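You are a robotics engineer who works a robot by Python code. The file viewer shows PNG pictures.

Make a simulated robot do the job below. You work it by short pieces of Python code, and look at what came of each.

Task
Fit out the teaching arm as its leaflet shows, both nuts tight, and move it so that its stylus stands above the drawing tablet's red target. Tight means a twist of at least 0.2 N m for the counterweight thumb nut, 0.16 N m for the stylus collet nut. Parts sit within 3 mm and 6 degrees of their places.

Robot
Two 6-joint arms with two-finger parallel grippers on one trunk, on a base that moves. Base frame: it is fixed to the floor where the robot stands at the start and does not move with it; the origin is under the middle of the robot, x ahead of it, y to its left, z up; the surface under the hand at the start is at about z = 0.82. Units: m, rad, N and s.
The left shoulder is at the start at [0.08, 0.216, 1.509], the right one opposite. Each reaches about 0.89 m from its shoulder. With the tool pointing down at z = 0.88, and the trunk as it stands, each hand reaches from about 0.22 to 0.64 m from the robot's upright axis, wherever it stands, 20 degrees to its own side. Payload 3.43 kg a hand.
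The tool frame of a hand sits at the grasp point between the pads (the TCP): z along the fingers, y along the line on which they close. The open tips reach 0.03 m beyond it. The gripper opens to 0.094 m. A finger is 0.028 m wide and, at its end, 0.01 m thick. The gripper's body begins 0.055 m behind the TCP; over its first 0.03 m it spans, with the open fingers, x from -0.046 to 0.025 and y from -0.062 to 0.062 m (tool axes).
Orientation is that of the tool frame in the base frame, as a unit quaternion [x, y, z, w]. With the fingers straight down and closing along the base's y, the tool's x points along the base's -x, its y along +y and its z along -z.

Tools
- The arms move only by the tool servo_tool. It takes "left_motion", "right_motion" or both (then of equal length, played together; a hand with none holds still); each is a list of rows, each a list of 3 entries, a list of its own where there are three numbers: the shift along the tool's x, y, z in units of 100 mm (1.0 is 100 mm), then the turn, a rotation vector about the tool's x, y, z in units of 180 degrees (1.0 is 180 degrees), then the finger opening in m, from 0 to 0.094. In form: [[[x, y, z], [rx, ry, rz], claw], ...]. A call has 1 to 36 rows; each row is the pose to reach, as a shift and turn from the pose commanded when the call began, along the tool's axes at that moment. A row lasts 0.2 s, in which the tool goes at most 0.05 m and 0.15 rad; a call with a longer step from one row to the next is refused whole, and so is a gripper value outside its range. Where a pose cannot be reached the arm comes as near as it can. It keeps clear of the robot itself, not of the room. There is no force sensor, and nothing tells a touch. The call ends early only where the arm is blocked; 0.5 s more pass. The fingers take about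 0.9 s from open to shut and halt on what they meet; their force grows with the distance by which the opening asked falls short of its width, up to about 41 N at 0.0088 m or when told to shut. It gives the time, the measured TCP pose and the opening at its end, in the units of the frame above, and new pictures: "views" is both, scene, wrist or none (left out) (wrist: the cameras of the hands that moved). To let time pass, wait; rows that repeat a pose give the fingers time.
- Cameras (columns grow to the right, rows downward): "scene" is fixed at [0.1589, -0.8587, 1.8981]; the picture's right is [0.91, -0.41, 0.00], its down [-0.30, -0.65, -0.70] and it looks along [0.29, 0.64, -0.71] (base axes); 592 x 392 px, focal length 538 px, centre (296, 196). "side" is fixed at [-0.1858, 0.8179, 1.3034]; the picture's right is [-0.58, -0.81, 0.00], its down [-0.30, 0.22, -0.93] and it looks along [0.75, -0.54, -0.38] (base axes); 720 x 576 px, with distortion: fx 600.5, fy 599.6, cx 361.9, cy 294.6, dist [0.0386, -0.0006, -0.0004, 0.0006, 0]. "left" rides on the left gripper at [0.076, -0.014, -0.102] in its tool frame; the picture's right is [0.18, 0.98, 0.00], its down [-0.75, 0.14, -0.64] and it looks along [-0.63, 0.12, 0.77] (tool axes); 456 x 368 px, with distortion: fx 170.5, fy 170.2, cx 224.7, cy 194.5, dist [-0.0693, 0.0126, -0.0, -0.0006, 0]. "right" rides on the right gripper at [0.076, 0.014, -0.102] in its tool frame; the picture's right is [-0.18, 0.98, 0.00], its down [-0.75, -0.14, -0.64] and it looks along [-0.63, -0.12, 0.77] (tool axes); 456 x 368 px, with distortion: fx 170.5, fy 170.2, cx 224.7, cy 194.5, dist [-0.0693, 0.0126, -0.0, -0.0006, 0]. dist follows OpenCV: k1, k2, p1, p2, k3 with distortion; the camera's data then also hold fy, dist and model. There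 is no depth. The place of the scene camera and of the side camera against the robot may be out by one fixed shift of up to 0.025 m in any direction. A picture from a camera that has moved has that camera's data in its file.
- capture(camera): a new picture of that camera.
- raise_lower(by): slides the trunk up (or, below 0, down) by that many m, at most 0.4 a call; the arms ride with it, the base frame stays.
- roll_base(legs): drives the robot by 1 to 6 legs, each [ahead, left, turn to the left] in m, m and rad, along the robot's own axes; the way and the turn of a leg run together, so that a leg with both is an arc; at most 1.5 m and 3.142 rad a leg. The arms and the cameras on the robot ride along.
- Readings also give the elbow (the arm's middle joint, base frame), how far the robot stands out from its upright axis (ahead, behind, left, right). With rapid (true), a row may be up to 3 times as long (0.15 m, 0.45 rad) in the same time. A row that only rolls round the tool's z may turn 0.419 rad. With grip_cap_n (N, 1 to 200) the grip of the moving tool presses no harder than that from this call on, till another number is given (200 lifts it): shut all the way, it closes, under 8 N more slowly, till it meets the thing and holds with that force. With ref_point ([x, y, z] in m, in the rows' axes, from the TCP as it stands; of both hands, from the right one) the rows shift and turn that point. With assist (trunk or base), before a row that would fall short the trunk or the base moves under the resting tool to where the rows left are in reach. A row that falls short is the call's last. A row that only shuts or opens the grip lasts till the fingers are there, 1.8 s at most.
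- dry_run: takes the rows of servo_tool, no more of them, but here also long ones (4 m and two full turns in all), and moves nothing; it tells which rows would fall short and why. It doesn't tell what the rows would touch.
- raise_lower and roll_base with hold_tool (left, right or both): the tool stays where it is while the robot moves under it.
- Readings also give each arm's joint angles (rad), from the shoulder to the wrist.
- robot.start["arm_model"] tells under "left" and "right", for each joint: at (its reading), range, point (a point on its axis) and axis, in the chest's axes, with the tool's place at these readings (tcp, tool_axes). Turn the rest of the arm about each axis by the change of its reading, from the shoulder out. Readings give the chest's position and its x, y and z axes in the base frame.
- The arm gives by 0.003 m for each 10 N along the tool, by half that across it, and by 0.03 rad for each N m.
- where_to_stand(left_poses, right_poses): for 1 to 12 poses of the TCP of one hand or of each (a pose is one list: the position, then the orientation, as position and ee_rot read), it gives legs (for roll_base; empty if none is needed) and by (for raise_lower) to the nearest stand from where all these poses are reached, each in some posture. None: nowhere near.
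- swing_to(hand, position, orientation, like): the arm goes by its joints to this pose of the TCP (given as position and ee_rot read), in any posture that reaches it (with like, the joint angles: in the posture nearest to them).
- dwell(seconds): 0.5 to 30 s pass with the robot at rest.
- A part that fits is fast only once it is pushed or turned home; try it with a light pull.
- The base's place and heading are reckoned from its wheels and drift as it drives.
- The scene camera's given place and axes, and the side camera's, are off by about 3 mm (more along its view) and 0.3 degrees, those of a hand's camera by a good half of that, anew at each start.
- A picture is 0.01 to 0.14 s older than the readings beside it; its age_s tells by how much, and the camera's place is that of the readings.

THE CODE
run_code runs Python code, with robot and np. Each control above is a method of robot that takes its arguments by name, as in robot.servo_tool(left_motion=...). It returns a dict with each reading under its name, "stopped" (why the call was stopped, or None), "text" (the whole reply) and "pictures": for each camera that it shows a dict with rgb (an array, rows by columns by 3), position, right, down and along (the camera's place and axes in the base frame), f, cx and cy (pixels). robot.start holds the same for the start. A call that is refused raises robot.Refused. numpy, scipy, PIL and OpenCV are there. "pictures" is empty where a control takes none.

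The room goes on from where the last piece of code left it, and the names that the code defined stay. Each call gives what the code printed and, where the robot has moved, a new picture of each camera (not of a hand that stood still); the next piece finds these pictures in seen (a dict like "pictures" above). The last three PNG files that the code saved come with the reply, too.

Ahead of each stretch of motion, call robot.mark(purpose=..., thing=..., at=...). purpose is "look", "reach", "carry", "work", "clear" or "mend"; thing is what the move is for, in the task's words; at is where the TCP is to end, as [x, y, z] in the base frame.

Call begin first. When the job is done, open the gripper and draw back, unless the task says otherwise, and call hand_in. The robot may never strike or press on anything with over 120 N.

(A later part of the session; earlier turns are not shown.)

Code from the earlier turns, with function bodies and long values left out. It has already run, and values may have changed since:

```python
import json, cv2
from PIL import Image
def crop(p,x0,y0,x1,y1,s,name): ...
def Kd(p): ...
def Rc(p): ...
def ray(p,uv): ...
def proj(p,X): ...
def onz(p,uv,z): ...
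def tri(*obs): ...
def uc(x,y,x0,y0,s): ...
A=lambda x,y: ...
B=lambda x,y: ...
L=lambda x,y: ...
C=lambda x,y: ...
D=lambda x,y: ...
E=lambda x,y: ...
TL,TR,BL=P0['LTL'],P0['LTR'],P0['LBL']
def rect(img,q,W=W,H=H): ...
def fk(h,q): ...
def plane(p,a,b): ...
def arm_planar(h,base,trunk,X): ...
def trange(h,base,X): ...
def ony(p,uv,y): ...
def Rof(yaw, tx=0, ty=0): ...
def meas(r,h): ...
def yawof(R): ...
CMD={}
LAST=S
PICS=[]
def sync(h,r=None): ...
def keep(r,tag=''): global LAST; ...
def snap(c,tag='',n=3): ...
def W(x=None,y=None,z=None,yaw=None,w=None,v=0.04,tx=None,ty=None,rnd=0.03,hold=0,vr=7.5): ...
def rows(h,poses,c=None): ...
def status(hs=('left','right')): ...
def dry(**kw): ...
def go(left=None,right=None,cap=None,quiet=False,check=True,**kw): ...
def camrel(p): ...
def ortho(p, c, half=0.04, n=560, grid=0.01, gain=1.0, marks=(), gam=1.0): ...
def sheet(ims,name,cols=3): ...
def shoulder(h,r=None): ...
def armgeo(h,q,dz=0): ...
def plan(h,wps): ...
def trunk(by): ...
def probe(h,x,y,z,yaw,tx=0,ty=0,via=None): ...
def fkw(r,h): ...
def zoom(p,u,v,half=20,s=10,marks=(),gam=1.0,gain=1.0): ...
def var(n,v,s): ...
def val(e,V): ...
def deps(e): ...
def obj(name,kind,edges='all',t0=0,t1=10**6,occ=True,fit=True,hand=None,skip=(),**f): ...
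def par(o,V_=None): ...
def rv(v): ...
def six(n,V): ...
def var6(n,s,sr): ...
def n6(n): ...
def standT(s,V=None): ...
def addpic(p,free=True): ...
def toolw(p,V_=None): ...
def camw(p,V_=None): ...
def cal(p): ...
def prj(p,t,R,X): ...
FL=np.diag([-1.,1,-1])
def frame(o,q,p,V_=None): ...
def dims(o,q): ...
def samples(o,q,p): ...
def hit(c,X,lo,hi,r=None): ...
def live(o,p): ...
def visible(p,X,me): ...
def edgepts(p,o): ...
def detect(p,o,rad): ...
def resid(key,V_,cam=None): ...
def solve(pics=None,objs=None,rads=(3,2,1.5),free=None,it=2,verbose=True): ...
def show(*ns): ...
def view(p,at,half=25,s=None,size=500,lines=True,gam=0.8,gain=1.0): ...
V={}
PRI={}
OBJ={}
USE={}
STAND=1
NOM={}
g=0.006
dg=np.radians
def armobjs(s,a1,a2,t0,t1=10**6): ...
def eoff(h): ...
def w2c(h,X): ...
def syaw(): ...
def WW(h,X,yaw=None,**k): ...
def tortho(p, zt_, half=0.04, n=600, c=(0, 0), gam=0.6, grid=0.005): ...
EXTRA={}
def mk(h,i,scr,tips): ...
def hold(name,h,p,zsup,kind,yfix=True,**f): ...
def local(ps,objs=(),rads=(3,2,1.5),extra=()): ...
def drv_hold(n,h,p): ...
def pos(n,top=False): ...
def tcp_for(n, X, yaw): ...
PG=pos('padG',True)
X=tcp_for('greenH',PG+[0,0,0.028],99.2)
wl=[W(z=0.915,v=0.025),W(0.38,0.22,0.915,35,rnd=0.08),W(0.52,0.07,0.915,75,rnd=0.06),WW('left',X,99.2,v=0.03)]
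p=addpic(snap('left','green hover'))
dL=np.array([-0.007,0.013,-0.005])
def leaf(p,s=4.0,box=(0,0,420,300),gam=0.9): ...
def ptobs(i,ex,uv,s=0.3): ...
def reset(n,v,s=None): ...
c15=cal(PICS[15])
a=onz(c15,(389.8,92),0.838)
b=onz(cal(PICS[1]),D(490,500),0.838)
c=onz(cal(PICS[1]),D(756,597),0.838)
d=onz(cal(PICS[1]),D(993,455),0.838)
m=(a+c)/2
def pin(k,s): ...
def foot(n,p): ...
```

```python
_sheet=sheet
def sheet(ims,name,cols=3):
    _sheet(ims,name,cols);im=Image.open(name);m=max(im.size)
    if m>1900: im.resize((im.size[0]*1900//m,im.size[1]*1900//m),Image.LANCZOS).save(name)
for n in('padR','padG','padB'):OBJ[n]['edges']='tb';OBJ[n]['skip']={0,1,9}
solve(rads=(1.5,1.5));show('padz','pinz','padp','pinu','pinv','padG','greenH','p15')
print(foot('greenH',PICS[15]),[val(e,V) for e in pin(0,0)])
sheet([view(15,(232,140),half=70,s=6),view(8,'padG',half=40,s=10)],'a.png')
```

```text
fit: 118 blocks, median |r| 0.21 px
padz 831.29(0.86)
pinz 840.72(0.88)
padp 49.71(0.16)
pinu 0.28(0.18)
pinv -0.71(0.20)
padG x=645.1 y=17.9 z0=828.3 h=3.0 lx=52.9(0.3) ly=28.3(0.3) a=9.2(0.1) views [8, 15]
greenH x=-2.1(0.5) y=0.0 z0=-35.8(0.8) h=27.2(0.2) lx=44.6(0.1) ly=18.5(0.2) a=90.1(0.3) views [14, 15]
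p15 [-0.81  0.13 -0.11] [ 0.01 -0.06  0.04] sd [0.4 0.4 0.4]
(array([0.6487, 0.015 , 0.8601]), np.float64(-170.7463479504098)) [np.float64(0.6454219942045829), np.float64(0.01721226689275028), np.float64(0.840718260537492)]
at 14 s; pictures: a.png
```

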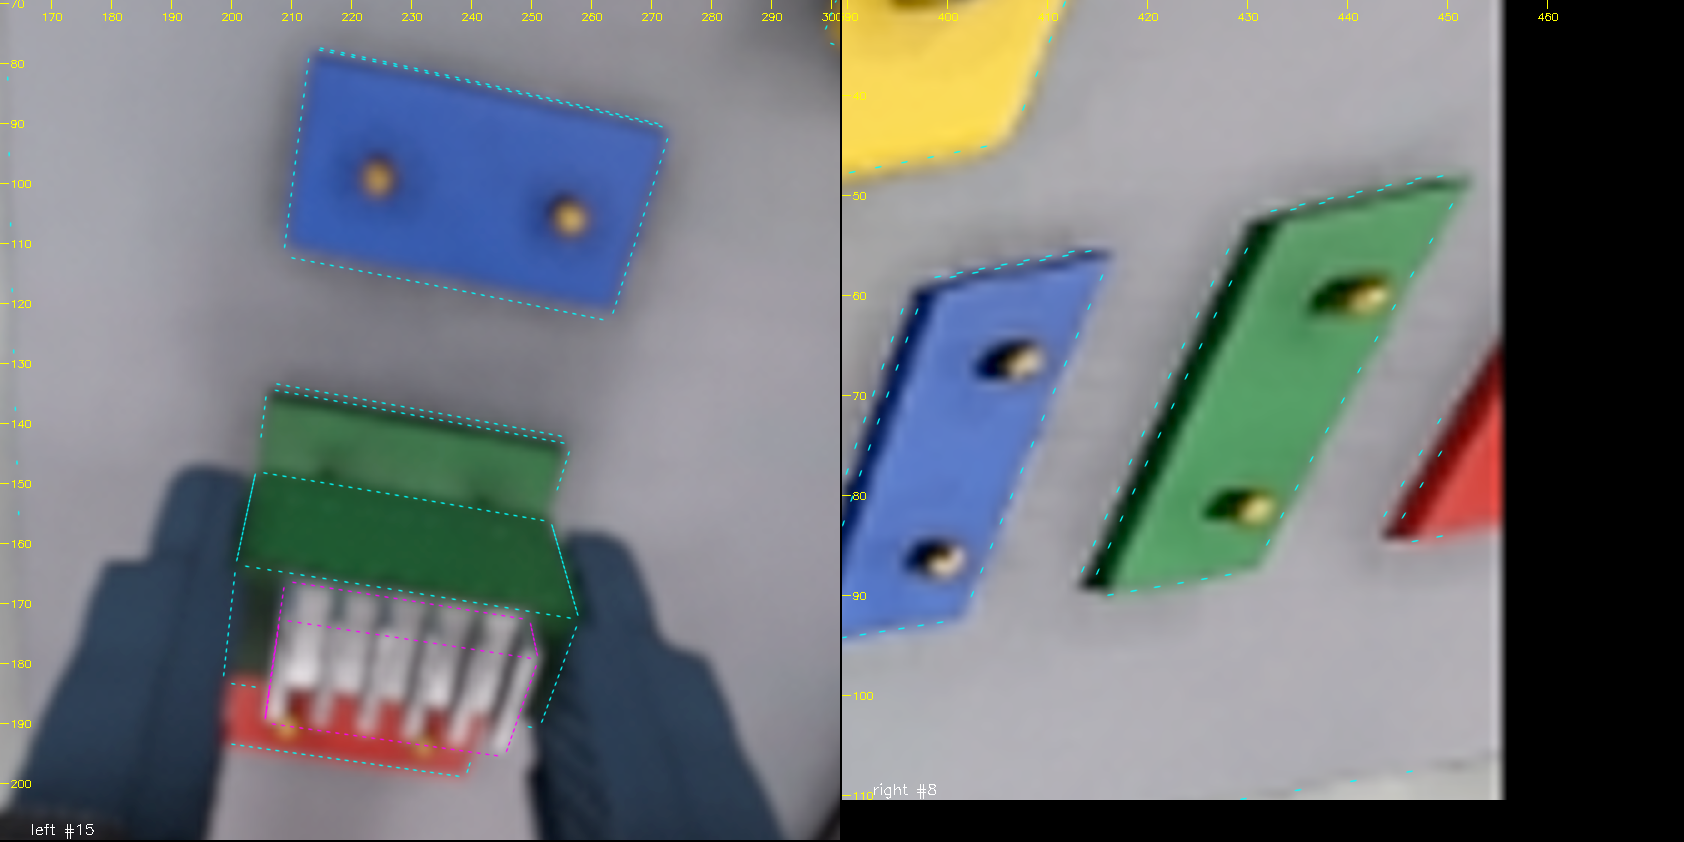

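```python
reset('padw',0.0245,0.001);reset('padl',0.051,0.001);V['pady']-=0.0007;V['pinv']=0;V['padz']=0.832
for k,n in((1,'padR'),(0,'padG'),(-1,'padB')):
    obj(n,'box',edges='tb',x='padx-%d*padp*sin(A)'%k,y='pady+%d*padp*cos(A)'%k,z0='zt+hp',h='padz-zt-hp',lx='padl',ly='padw',a='A',skip={0,1,9})
for k,s,uv in[(-1,-1,(407.5,66.8)),(-1,1,(399.5,86.5)),(0,-1,(442.3,60.2)),(0,1,(430.8,81.5))]: ptobs(8,pin(k,s),np.array(uv),0.4)
solve(rads=(2,1.5,1.5));show('Hleft','Hright','zt','padz','pinz','padp','pinu','pinv','padG','greenH','p15')
print(foot('greenH',PICS[15]),[val(e,V) for e in pin(0,0)])
print([(k[1],(f()*0.3).round(1)) for k,(f,d) in EXTRA.items() if k[0]=='pt'])
sheet([view(15,(232,140),half=70,s=6),view(8,'padG',half=40,s=10)],'a.png')
```

```text
fit: 118 blocks, median |r| 0.20 px
Hleft [ 1.82 -2.83 -1.29] [-0.1   0.02  0.  ] sd [0.5 0.2 0.8]
Hright [-2.65 -0.07  3.29] [-0.01  0.   -0.12] sd [0.5 0.2 0.8]
zt 818.95(0.79)
padz 833.23(0.82)
pinz 840.09(0.84)
padp 50.10(0.13)
pinu 0.09(0.16)
pinv -0.15(0.18)
padG x=645.3 y=17.4 z0=827.7 h=5.5 lx=52.1(0.3) ly=25.4(0.2) a=9.2(0.1) views [8, 15]
greenH x=-2.2(0.5) y=0.0 z0=-35.9(0.8) h=27.2(0.2) lx=44.6(0.1) ly=18.5(0.2) a=90.1(0.3) views [14, 15]
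p15 [-0.81  0.1  -0.17] [ 0.05 -0.05  0.04] sd [0.4 0.4 0.4]
(array([0.6487, 0.0149, 0.86  ]), np.float64(-170.75140384764322)) [np.float64(0.6454329562137217), np.float64(0.017246108673666594), np.float64(0.8400912283171778)]
[(15, array([ 0. , -0.1])), (15, array([0., 0.])), (15, array([ 0. , -0.2])), (15, array([-0.1, -0.1])), (1, array([-0.1,  0.1])), (1, array([-0.2,  0.2])), (1, array([-0.,  0.])), (1, array([-0.1,  0.2])), (8, array([ 0.3, -0. ])), (8, array([0.4, 0.2])), (8, array([-0.1, -0.1])), (8, array([ 0.2, -0.1]))]
at 14 s; pictures: a.png
```

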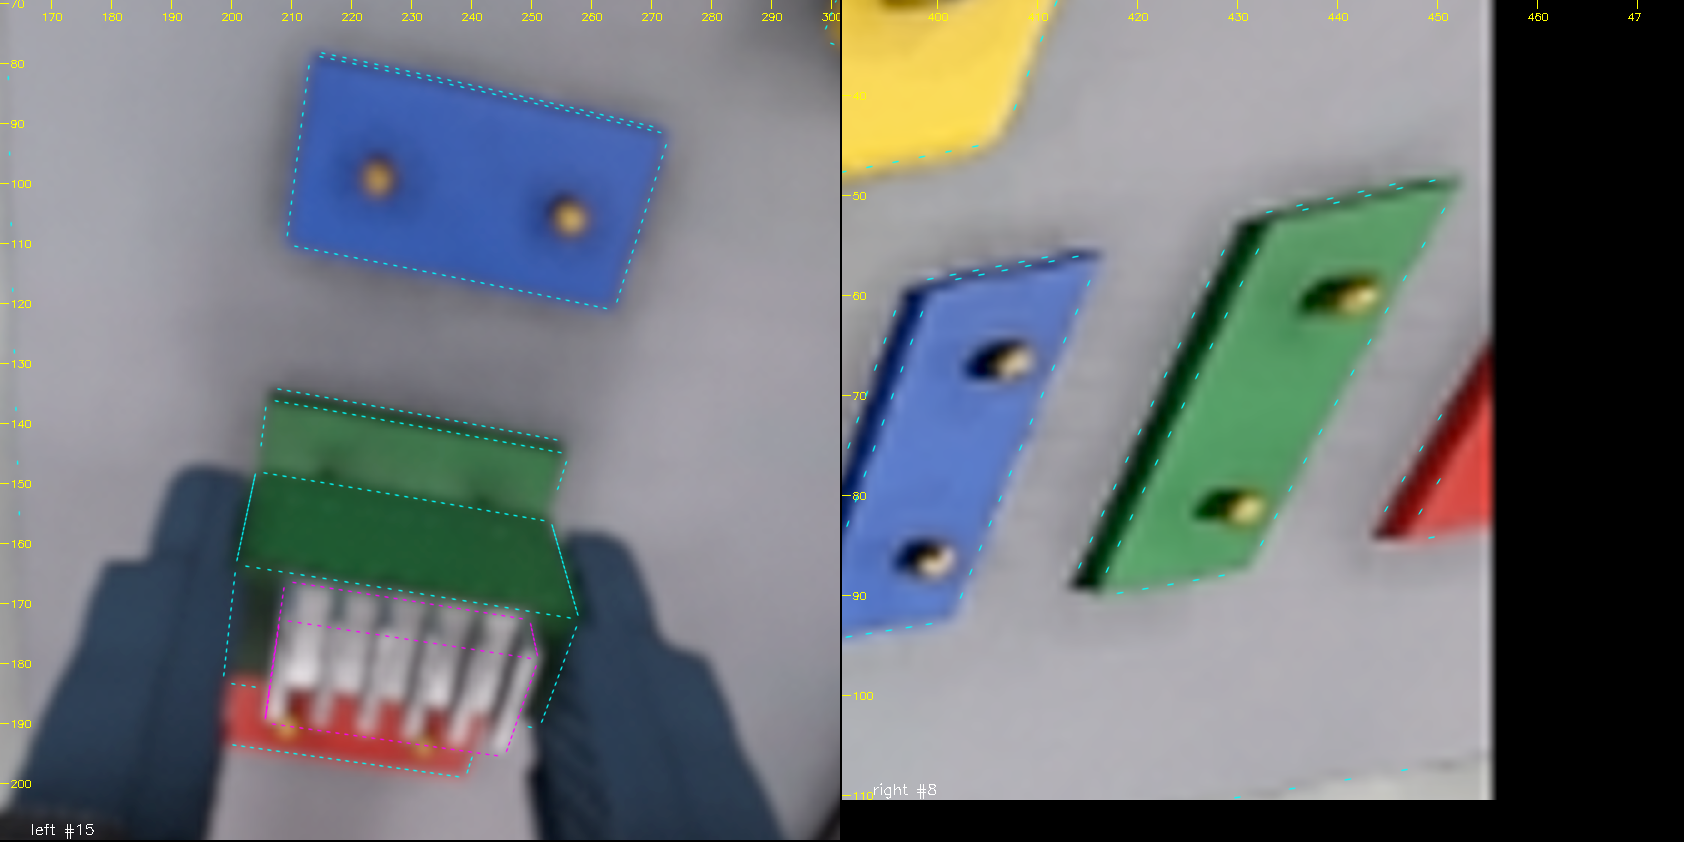

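```python
def shift(h,d,dyaw=0,**k):
    d=standT(STAND)[0].T@np.array(d,float);c=CMD[h]
    return W(c[0]+d[0],c[1]+d[1],c[2]+d[2],c[3]+dyaw,tx=c[4],ty=c[5],**k)
def pinxy(k): return np.array([val(e,V) for e in pin(k,0)][:2])
f,a=foot('greenH',PICS[15]);d=np.r_[pinxy(0)-f[:2],0.8445-f[2]]
go(left=[shift('left',d,v=0.008)])
p=addpic(snap('left','green near'));local([p]);f,a=foot('greenH',p);print(f,a,(pinxy(0)-f[:2])*1000)
```

```text
left at [0.6437 0.0186 0.8791] yaw,tilt [99.17  0.    0.  ] err mm/deg [-0.17 -0.57 -1.18 -0.03  0.    0.  ] w 0.0452 q [-0.641, 0.593, 0.0, 1.108, 0.0, -1.703, 2.211]
t 15.3 trunk [-0.69, 0.15] chest [0.1096, 0.0488, 1.3616] stopped None
fit: 9 blocks, median |r| 0.24 px
[0.6446 0.0166 0.8444] -170.77492448333578 [0.827  0.6552]
at 15 s; pictures: scene, left, side
```

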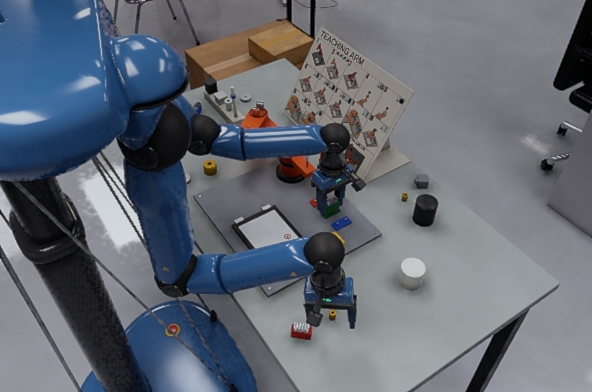

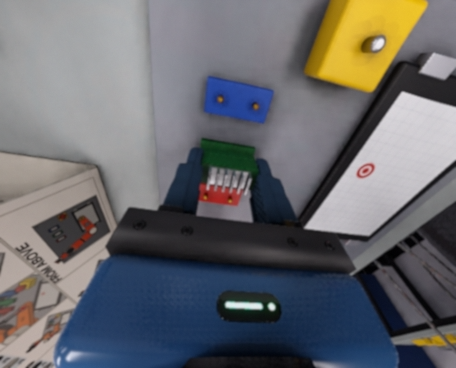

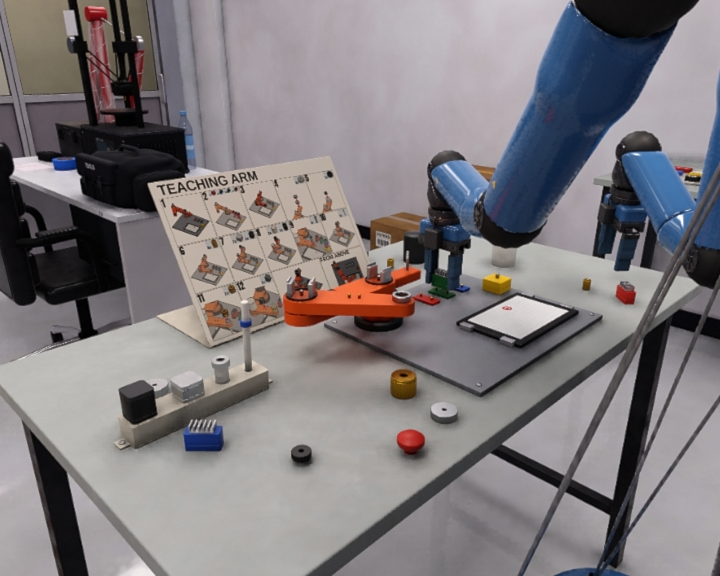

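```python
robot.mark(purpose='work',thing='green driver module onto its pad',at=[0.645,0.019,0.868])
d=(pinxy(0)-f[:2])*0.8
go(left=[shift('left',[*d,-0.002],v=0.003,rnd=0),shift('left',[*d,0.8285-f[2]],v=0.003)])
p=addpic(snap('left','green pressed'),free=False);local([p]);f,a=foot('greenH',p);print(f,a,(pinxy(0)-f[:2])*1000)
sheet([view(p,(232,140),half=70,s=6),view(snap('side'),'padG',half=40,s=10)] if False else [view(p,(232,140),half=70,s=6),zoom(snap('side'),442,283,40,10)],'a.png')
```

```text
left at [0.6445 0.019  0.8705] yaw,tilt [99.08  0.1  -0.24] err mm/deg [-0.04 -0.69  6.15 -0.12  0.1  -0.24] w 0.0452 q [-0.639, 0.595, 0.0, 1.073, -0.002, -1.665, 2.208]
t 16.9 trunk [-0.69, 0.15] chest [0.1074, 0.0483, 1.3607] stopped None
fit: 9 blocks, median |r| 0.27 px
[0.6455 0.0175 0.8342] -170.82517356200313 [-0.1088 -0.2804]
at 17 s; pictures: scene, left, side, a.png
```

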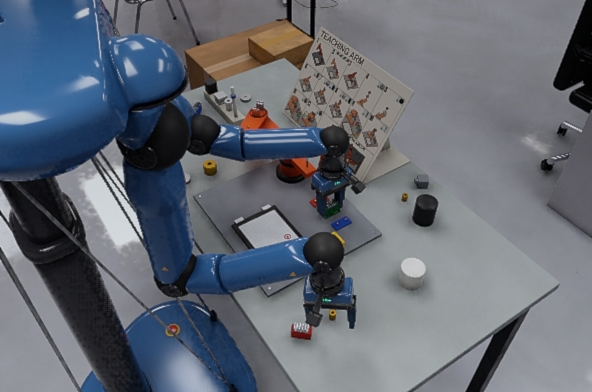

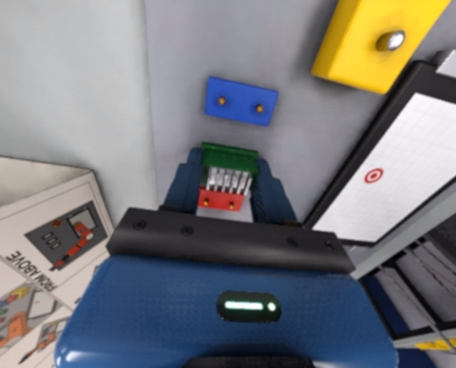

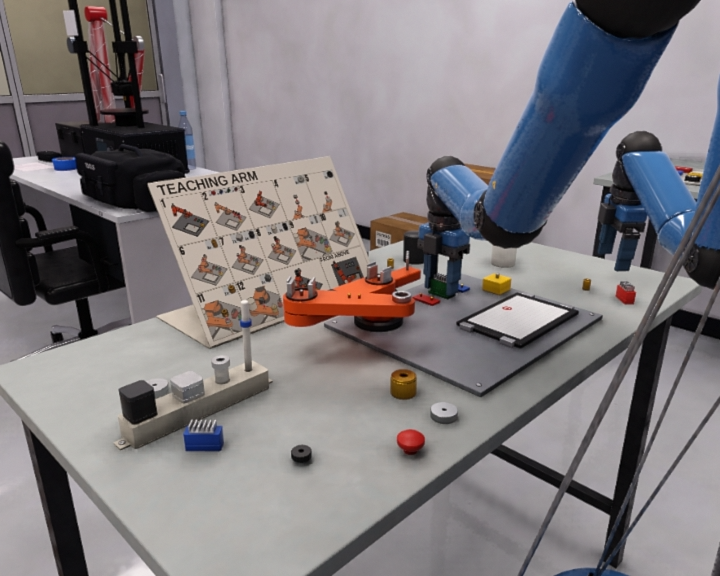

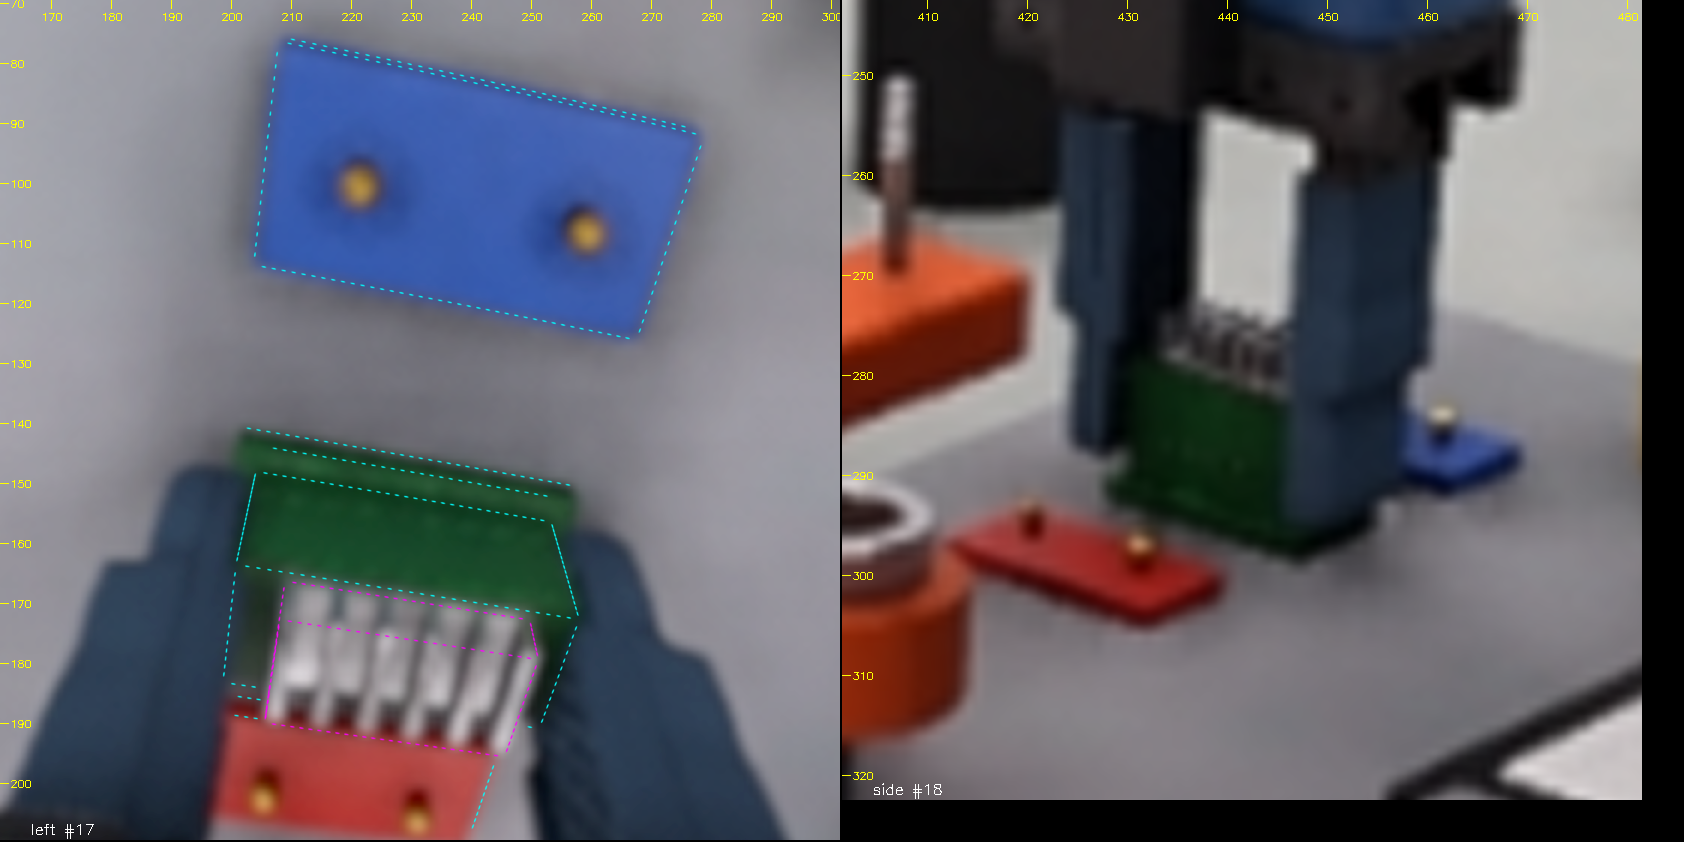

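```python
go(left=[shift('left',[0,0,-0.004],v=0.002)])
p=addpic(snap('left','green pressed2'),free=False);local([p]);f,a=foot('greenH',p);print(f,a,(pinxy(0)-f[:2])*1000)
def imshift(a,b,box):
    x0,y0,x1,y1=box;A_=cv2.cvtColor(a['rgb'],cv2.COLOR_RGB2GRAY).astype(np.float32);B_=cv2.cvtColor(b['rgb'],cv2.COLOR_RGB2GRAY).astype(np.float32)
    M=np.float32([[1,0,x0],[0,1,y0]]);cc,M=cv2.findTransformECC(A_[y0:y1,x0:x1],B_,M,cv2.MOTION_TRANSLATION,(3,100,1e-6),None,1)
    return (M[:,2]-[x0,y0]).round(2),round(cc,3)
print('part in hand',imshift(PICS[17],p,(208,160,250,186)),imshift(PICS[16],p,(208,160,250,186)),'ybox',imshift(PICS[17],p,(305,40,400,100)))
```

```text
left at [0.6445 0.019  0.8705] yaw,tilt [99.08  0.1  -0.24] err mm/deg [-0.04 -0.69 10.15 -0.12  0.1  -0.24] w 0.0452 q [-0.639, 0.6, 0.0, 1.061, 0.0, -1.66, 2.208]
t 17.7 trunk [-0.69, 0.15] chest [0.1059, 0.0498, 1.3604] stopped None
fit: 9 blocks, median |r| 0.28 px
[0.6456 0.0175 0.8342] -170.82431208890114 [-0.1358 -0.2825]
part in hand (array([0.01, 0.04]), 0.997) (array([-0.09, -0.09]), 0.993) ybox (array([0.01, 0.01]), 1.0)
at 18 s; pictures: scene, side
```

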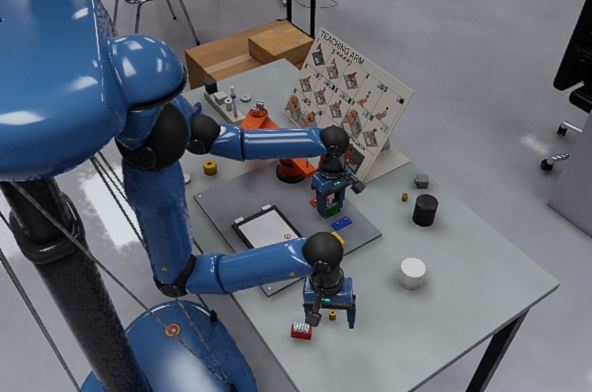

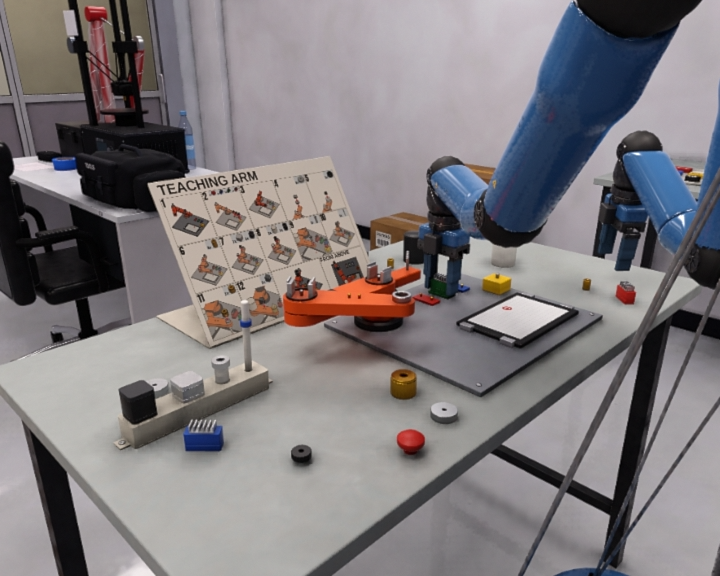

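```python
zc=toolw(p)[0][2]-eoff('left')[2];print(zc,CMD['left'])
go(left=[shift('left',[0,0,zc+0.002-CMD['left'][2]],v=0.005)])
p2=addpic(snap('left','green pull'),free=False);local([p2]);f,a=foot('greenH',p2);print(f,a)
print('part in hand',imshift(p,p2,(208,160,250,186)),'ybox',imshift(p,p2,(305,40,400,100)))
```

```text
0.8693053070459282 [ 0.6445  0.0197  0.8603 99.2     0.      0.    ]
left at [0.6446 0.019  0.8705] yaw,tilt [99.08  0.17 -0.15] err mm/deg [ 0.06 -0.69 -0.81 -0.12  0.17 -0.15] w 0.0452 q [-0.639, 0.592, 0.0, 1.08, -0.002, -1.672, 2.208]
t 18.6 trunk [-0.69, 0.15] chest [0.1098, 0.0487, 1.3607] stopped None
fit: 9 blocks, median |r| 0.28 px
[0.6456 0.0176 0.8342] -170.8184243530716
part in hand (array([-0.04, -0.01]), 0.998) ybox (array([0.05, 0.09]), 1.0)
at 19 s; pictures: scene, side
```

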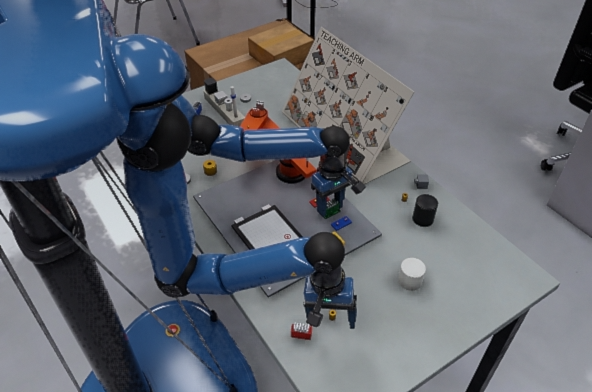

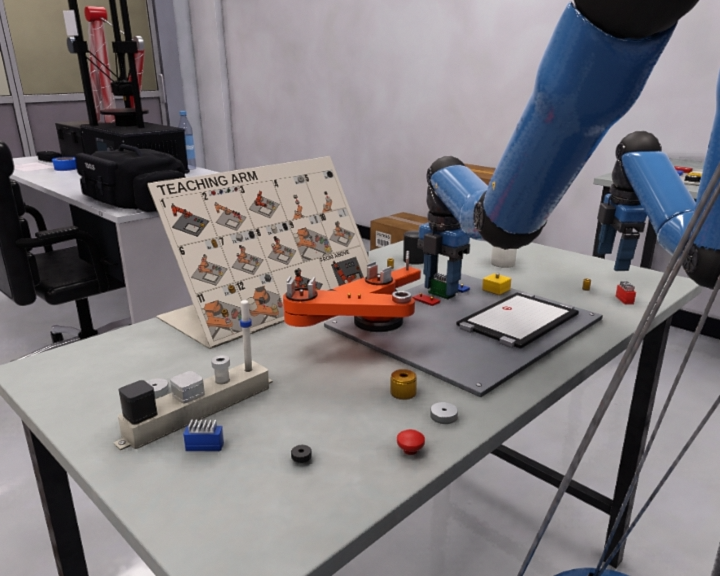

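```python
def drop(*ns):
    for n in ns: OBJ[n]['t1']=len(PICS)
def placed_drv(n,k):
    obj(n+'P','box',t0=len(PICS),x='padx-%d*padp*sin(A)'%k,y='pady+%d*padp*cos(A)'%k,z0='padz+dgap',h='dh',lx='dl',ly='dw',a='A')
    obj(n+'Ps','box',t0=len(PICS),fit=False,x='padx-%d*padp*sin(A)'%k,y='pady+%d*padp*cos(A)'%k,z0='padz+dh',h=0.009,lx=0.032,ly=0.016,a='A')
var('dgap',0,0.001);drop('greenH','greenHs');placed_drv('green',0)
robot.mark(purpose='clear',thing='green driver module',at=[0.6445,0.02,0.915])
go(left=[W(w=0.062,z=CMD['left'][2]-0.002)],quiet=True)
B_=pos('blue');yw=np.degrees(V['blue_a'])+90
robot.mark(purpose='reach',thing='blue driver module',at=[B_[0],B_[1],0.855])
go(left=[W(z=0.92,v=0.025,rnd=0.015),W(0.52,0.07,0.92,105,rnd=0.06),W(0.375,0.22,0.915,120,rnd=0.08),W(0.385,0.48,0.915,135,rnd=0.06),WW('left',[B_[0],B_[1],0.895],yw,v=0.03)])
p=addpic(snap('left','blue hover'));local([p],['blue']);solve(rads=(2,1.5));show('blue','Hleft','zt')
sheet([view(p,'blue',half=50,s=6),view(p,(150,150),half=150,s=3),zoom(snap('side'),442,283,30,10)],'a.png')
```

```text
left at [0.4547 0.6083 0.8937] yaw,tilt [143.78   0.04   0.11] err mm/deg [ 0.71 -0.98 -0.52 -0.3   0.04  0.11] w 0.0625 q [0.681, 0.291, 0.0, 1.634, 0.0, -1.927, 1.669]
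t 24.4 trunk [-0.69, 0.15] chest [0.1095, 0.0489, 1.3602] stopped None
fit: 10 blocks, median |r| 0.30 px
fit: 160 blocks, median |r| 0.21 px
blue x=454.1(0.3) y=609.8(0.3) z0=819.0(0.8) h=27.3(0.2) lx=44.6(0.1) ly=18.4(0.2) a=54.0(0.6) views [2, 7, 0, 1, 21]
Hleft [ 2.03 -2.81 -1.04] [-0.11 -0.08  0.01] sd [0.3 0.2 0.7]
zt 819.04(0.75)
at 24 s; pictures: scene, left, side, a.png
```

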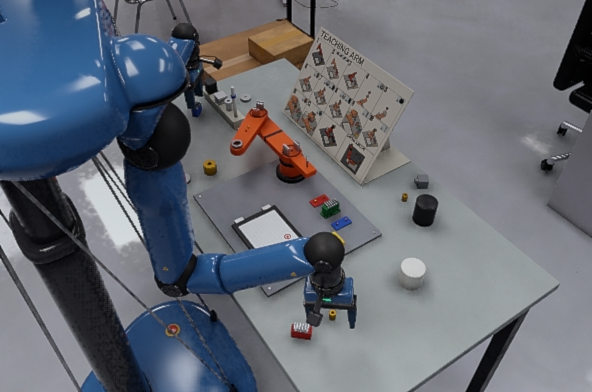

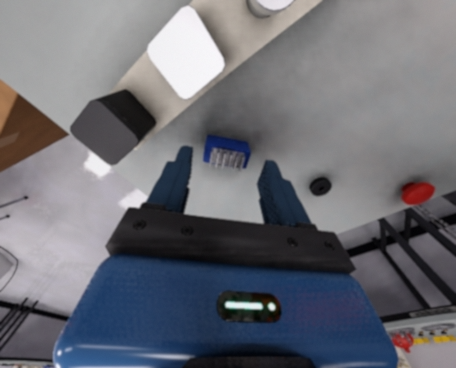

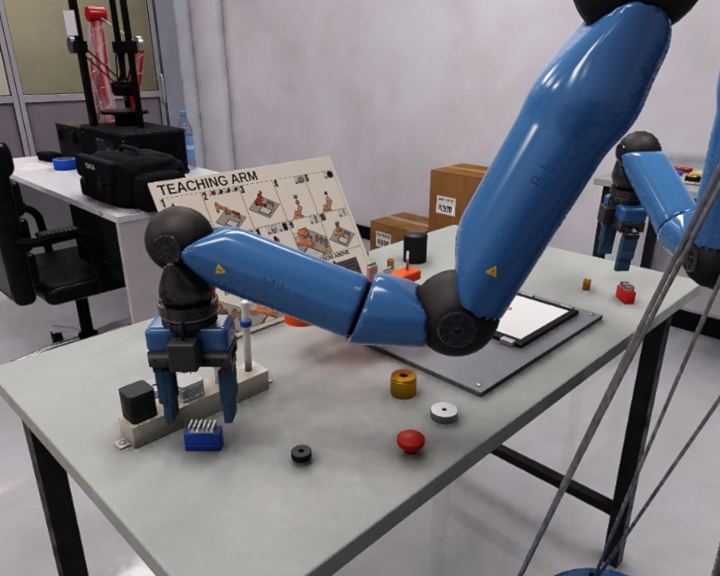

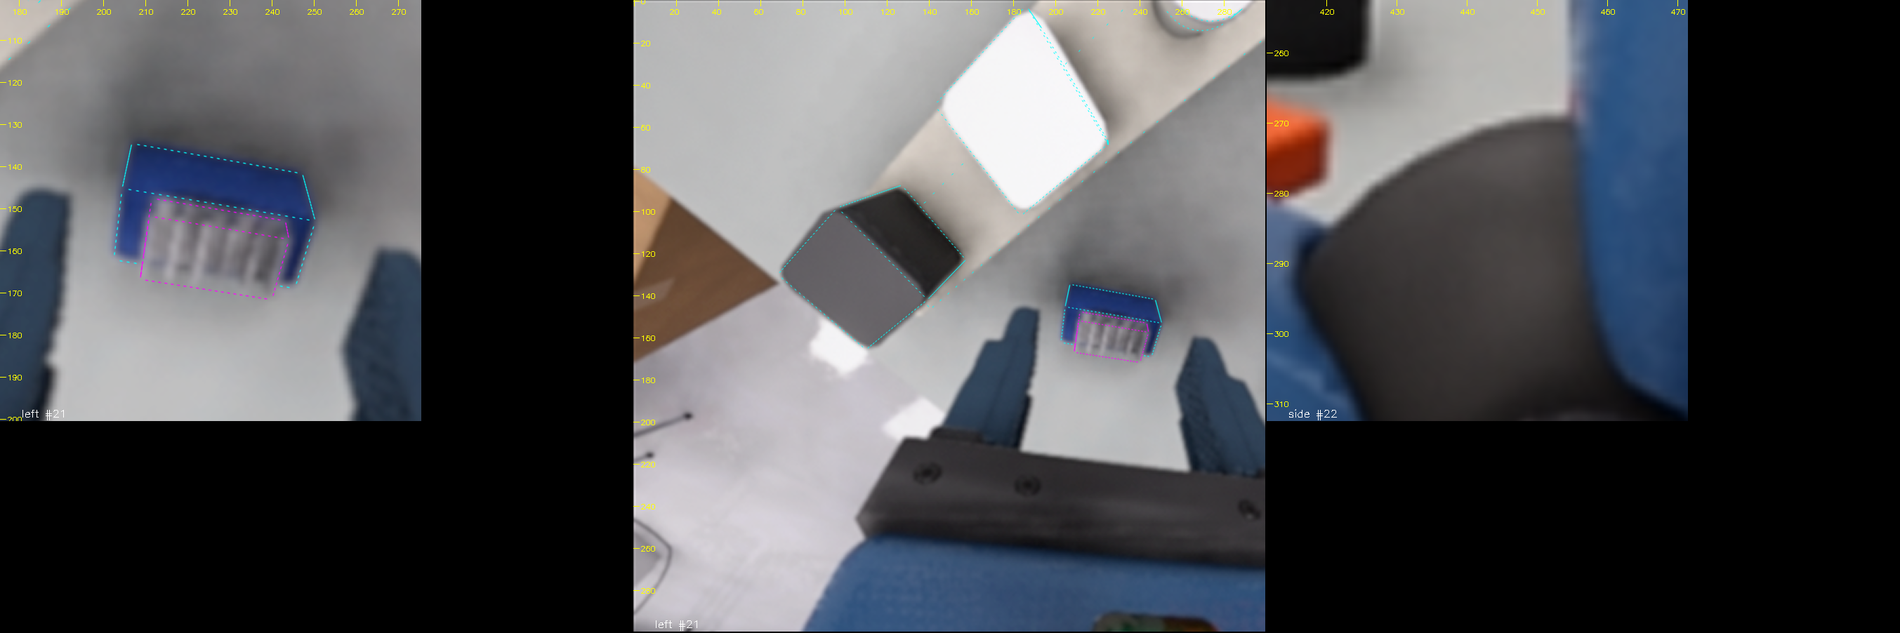

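```python
B_=pos('blue');yw=np.degrees(V['blue_a'])+90
go(left=[WW('left',[B_[0],B_[1],0.855],yw,v=0.015)],quiet=True)
go(left=[W(w=0)])
assert 0.042<LAST['left_width']<0.048
drop('blue','bluesink')
p=addpic(snap('left','blue shut'),free=False);drv_hold('blue','left',p);local([p],['blueH']);show('blueH')
X=tcp_for('blueH',[*pinxy(-1),0.8455],99.2)
robot.mark(purpose='carry',thing='blue driver module',at=list(X-[0,0,0.012]))
go(left=[W(z=0.915,v=0.025,rnd=0.02),W(0.385,0.48,0.915,135,rnd=0.06),W(0.375,0.22,0.915,120,rnd=0.08),W(0.52,0.05,0.922,105,rnd=0.06),WW('left',[X[0],X[1],0.922],99.2,v=0.03,rnd=0.015),WW('left',X,99.2,v=0.012)])
p=addpic(snap('left','blue near'));local([p],['blueH']);f,a=foot('blueH',p);print(f,a,(pinxy(-1)-f[:2])*1000);show('blueH')
sheet([view(p,(280,130),half=130,s=4)],'a.png')
```

```text
left at [0.4553 0.6099 0.8536] yaw,tilt [143.78   0.04   0.11] err mm/deg [ 1.49  0.22 -0.58 -0.18  0.04  0.11] w 0.0453 q [0.681, 0.272, 0.0, 1.534, 0.0, -1.806, 1.669]
t 26.8 trunk [-0.69, 0.15] chest [0.1096, 0.0491, 1.3602] stopped None
fit: 5 blocks, median |r| 0.24 px
blueH x=0.7(0.2) y=0.0 z0=-35.3(0.2) h=27.3(0.2) lx=44.6(0.1) ly=18.4(0.2) a=90.0(0.3) views [23]
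left at [ 0.6532 -0.0342  0.8805] yaw,tilt [99.08  0.16  0.01] err mm/deg [-0.16 -1.04  0.47 -0.12  0.16  0.01] w 0.0453 q [-0.712, 0.726, 0.0, 0.873, -0.002, -1.599, 2.281]
t 32.6 trunk [-0.69, 0.15] chest [0.1099, 0.0487, 1.3602] stopped None
fit: 10 blocks, median |r| 0.27 px
[ 0.654  -0.0323  0.8455] -171.15256039888135 [-0.4792 -0.0079]
blueH x=1.0(0.2) y=0.0 z0=-35.4(0.2) h=27.3(0.2) lx=44.6(0.1) ly=18.4(0.2) a=90.0(0.3) views [23, 24]
at 33 s; pictures: scene, left, side, a.png
```

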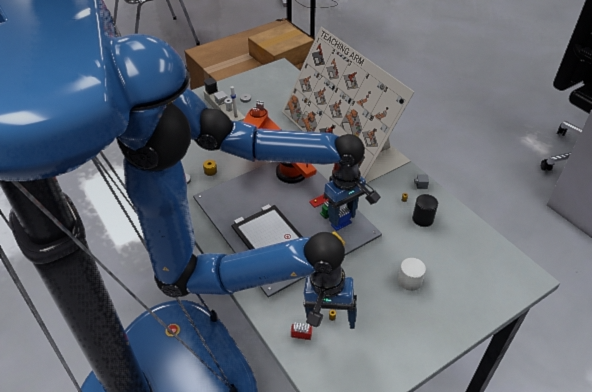

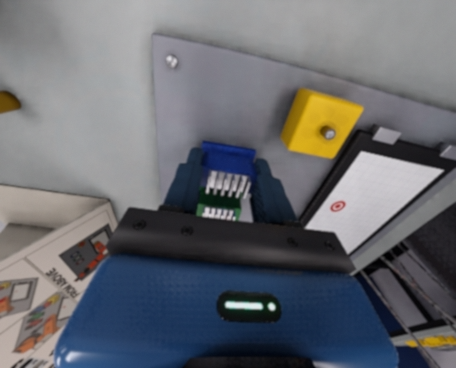

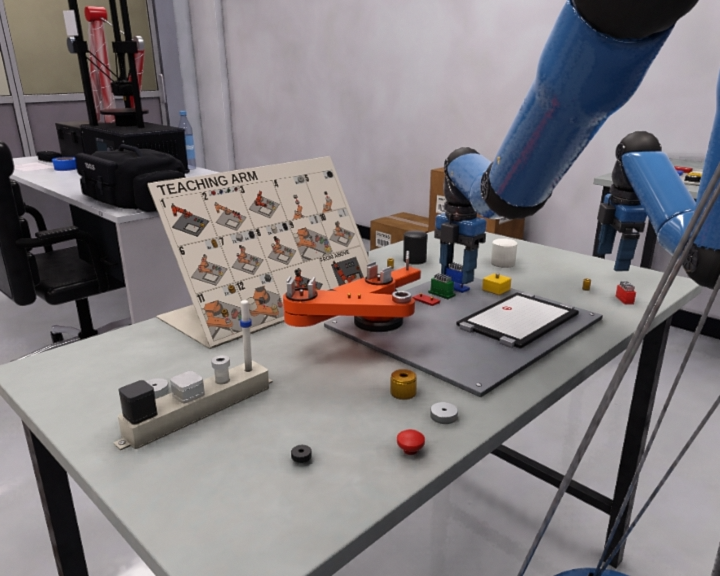

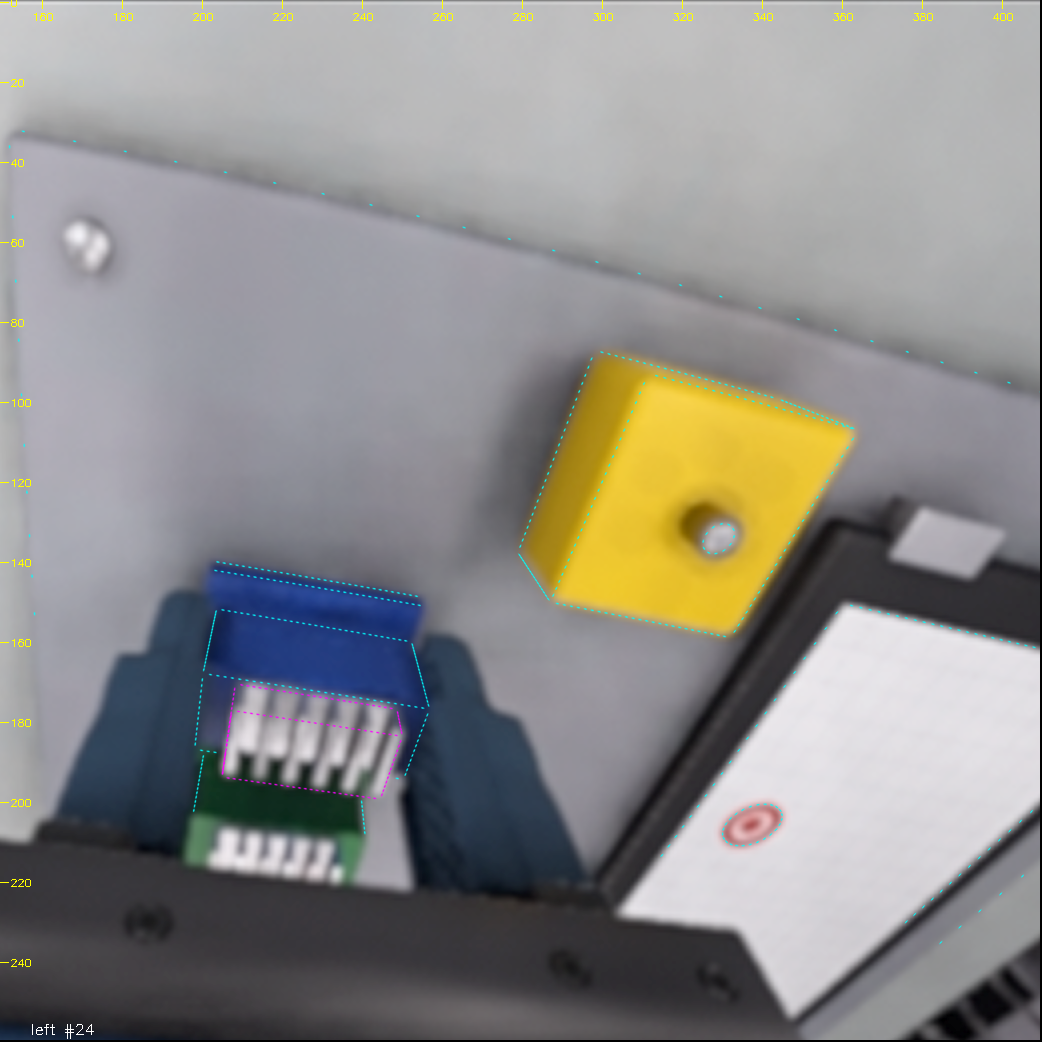

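```python
def press(h,n,p,xy,zseat,over=0.007,dyaw=0,v=0.004,k=0.8):
    f,a=foot(n,p);d=(np.array(xy)-f[:2])*k
    go(**{h:[shift(h,[*d,-0.002],dyaw,v=0.003,rnd=0),shift(h,[*d,zseat-over-f[2]],dyaw,v=v)]})
    q=addpic(snap(h,n+' pressed'),free=False);local([q]);f,a=foot(n,q);print('pressed foot',f,round(a,1),'off',(np.array(xy)-f[:2])*1000,'above seat %.1f'%((f[2]-zseat)*1000));return q
def pull(h,n,q,up=0.002):
    zc=w2c(h,toolw(q)[0])[2]
    go(**{h:[shift(h,[0,0,zc+up-CMD[h][2]],v=0.005)]},quiet=True)
    r=addpic(snap(h,n+' pull'),free=False);local([r]);print('rise under pull mm %.2f'%((foot(n,r)[0][2]-foot(n,q)[0][2])*1000));return r
robot.mark(purpose='work',thing='blue driver module onto its pad',at=[0.6535,-0.033,0.869])
q=press('left','blueH',p,pinxy(-1),0.8342,dyaw=0.3)
if abs(foot('blueH',q)[0][2]-0.8342)<0.001:
    r=pull('left','blueH',q);print('in hand',imshift(p,r,(208,165,250,188)),'ybox',imshift(q,r,(280,80,390,170)))
```

```text
left at [ 0.6535 -0.0339  0.8687] yaw,tilt [99.66  0.09 -0.07] err mm/deg [ 0.52 -0.73  6.98  0.16  0.09 -0.07] w 0.0453 q [-0.712, 0.742, 0.0, 0.805, 0.0, -1.55, 2.29]
t 34.0 trunk [-0.69, 0.15] chest [0.108, 0.0497, 1.3616] stopped None
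fit: 10 blocks, median |r| 0.30 px
pressed foot [ 0.654  -0.0321  0.8348] -170.5 off [-0.4628 -0.2207] above seat 0.6
fit: 10 blocks, median |r| 0.29 px
rise under pull mm -0.02
in hand (array([-0.06, -0.02]), 0.997) ybox (array([-0.05, -0.05]), 0.999)
at 35 s; pictures: scene, left, side
```

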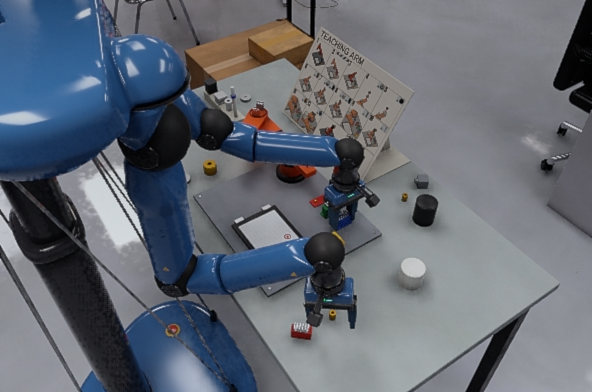

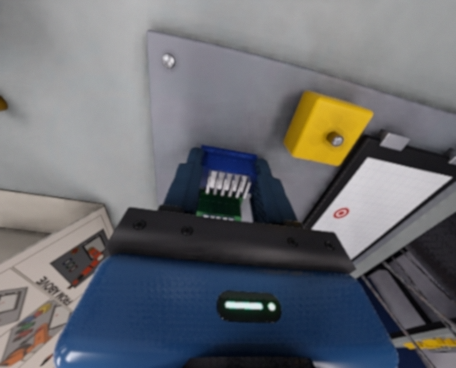

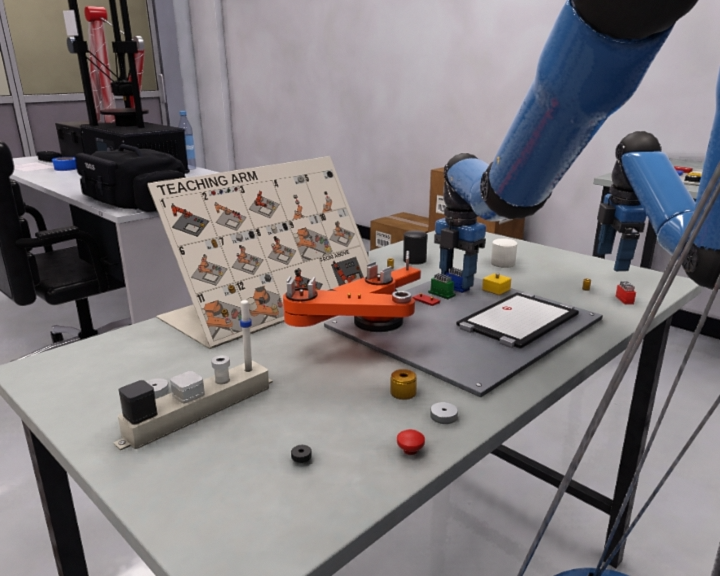

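```python
vh=np.array([-np.sin(0.16),np.cos(0.16)]);uh=np.array([np.cos(0.16),np.sin(0.16)])
def short(t): return t if t=='ok' else t[t.find('(')+1:][:90]
for s,du in((0.04,0),(0.055,0),(0.07,0),(0.055,-0.02)):
    o=-s*vh-du*uh;print('shift',s,du)
    for z in(0.854,0.895):
        print('  cap',z,short(probe('left',0.292+o[0],0.401+o[1],z,60,via=[0.36,0.25,0.88])))
        print('  red',z,short(probe('right',0.422+o[0],-0.282+o[1],z,56)))
    q_=np.array([0.596+o[0],-0.092+o[1],0.889,60,0,0]);print('  box',short(probe('left',*q_[:4])),armgeo('left',q_)['d'])
sheet([zoom(PICS[1],410,441,25,12),zoom(PICS[21],418,192,25,12),zoom(PICS[1],497,280,25,12)],'a.png')
```

```text
shift 0.04 0
  cap 0.854 row 2: the arm would meet the robot's body; short by 0.013 m and 0.0 rad; no clear posture
  red 0.854 ok
  cap 0.895 row 2: the arm would meet the robot's body; short by 0.012 m and 0.0 rad; no clear posture
  red 0.895 ok
  box ok 0.660573407935857
shift 0.055 0
  cap 0.854 ok
  red 0.854 ok
  cap 0.895 ok
  red 0.895 ok
  box ok 0.6713769641991537
shift 0.07 0
  cap 0.854 ok
  red 0.854 ok
  cap 0.895 ok
  red 0.895 ok
  box ok 0.6823392329644774
shift 0.055 -0.02
  cap 0.854 ok
  red 0.854 ok
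  cap 0.895 ok
  red 0.895 ok
  box ok 0.6828388739546616
at 35 s; pictures: scene, side, a.png
```

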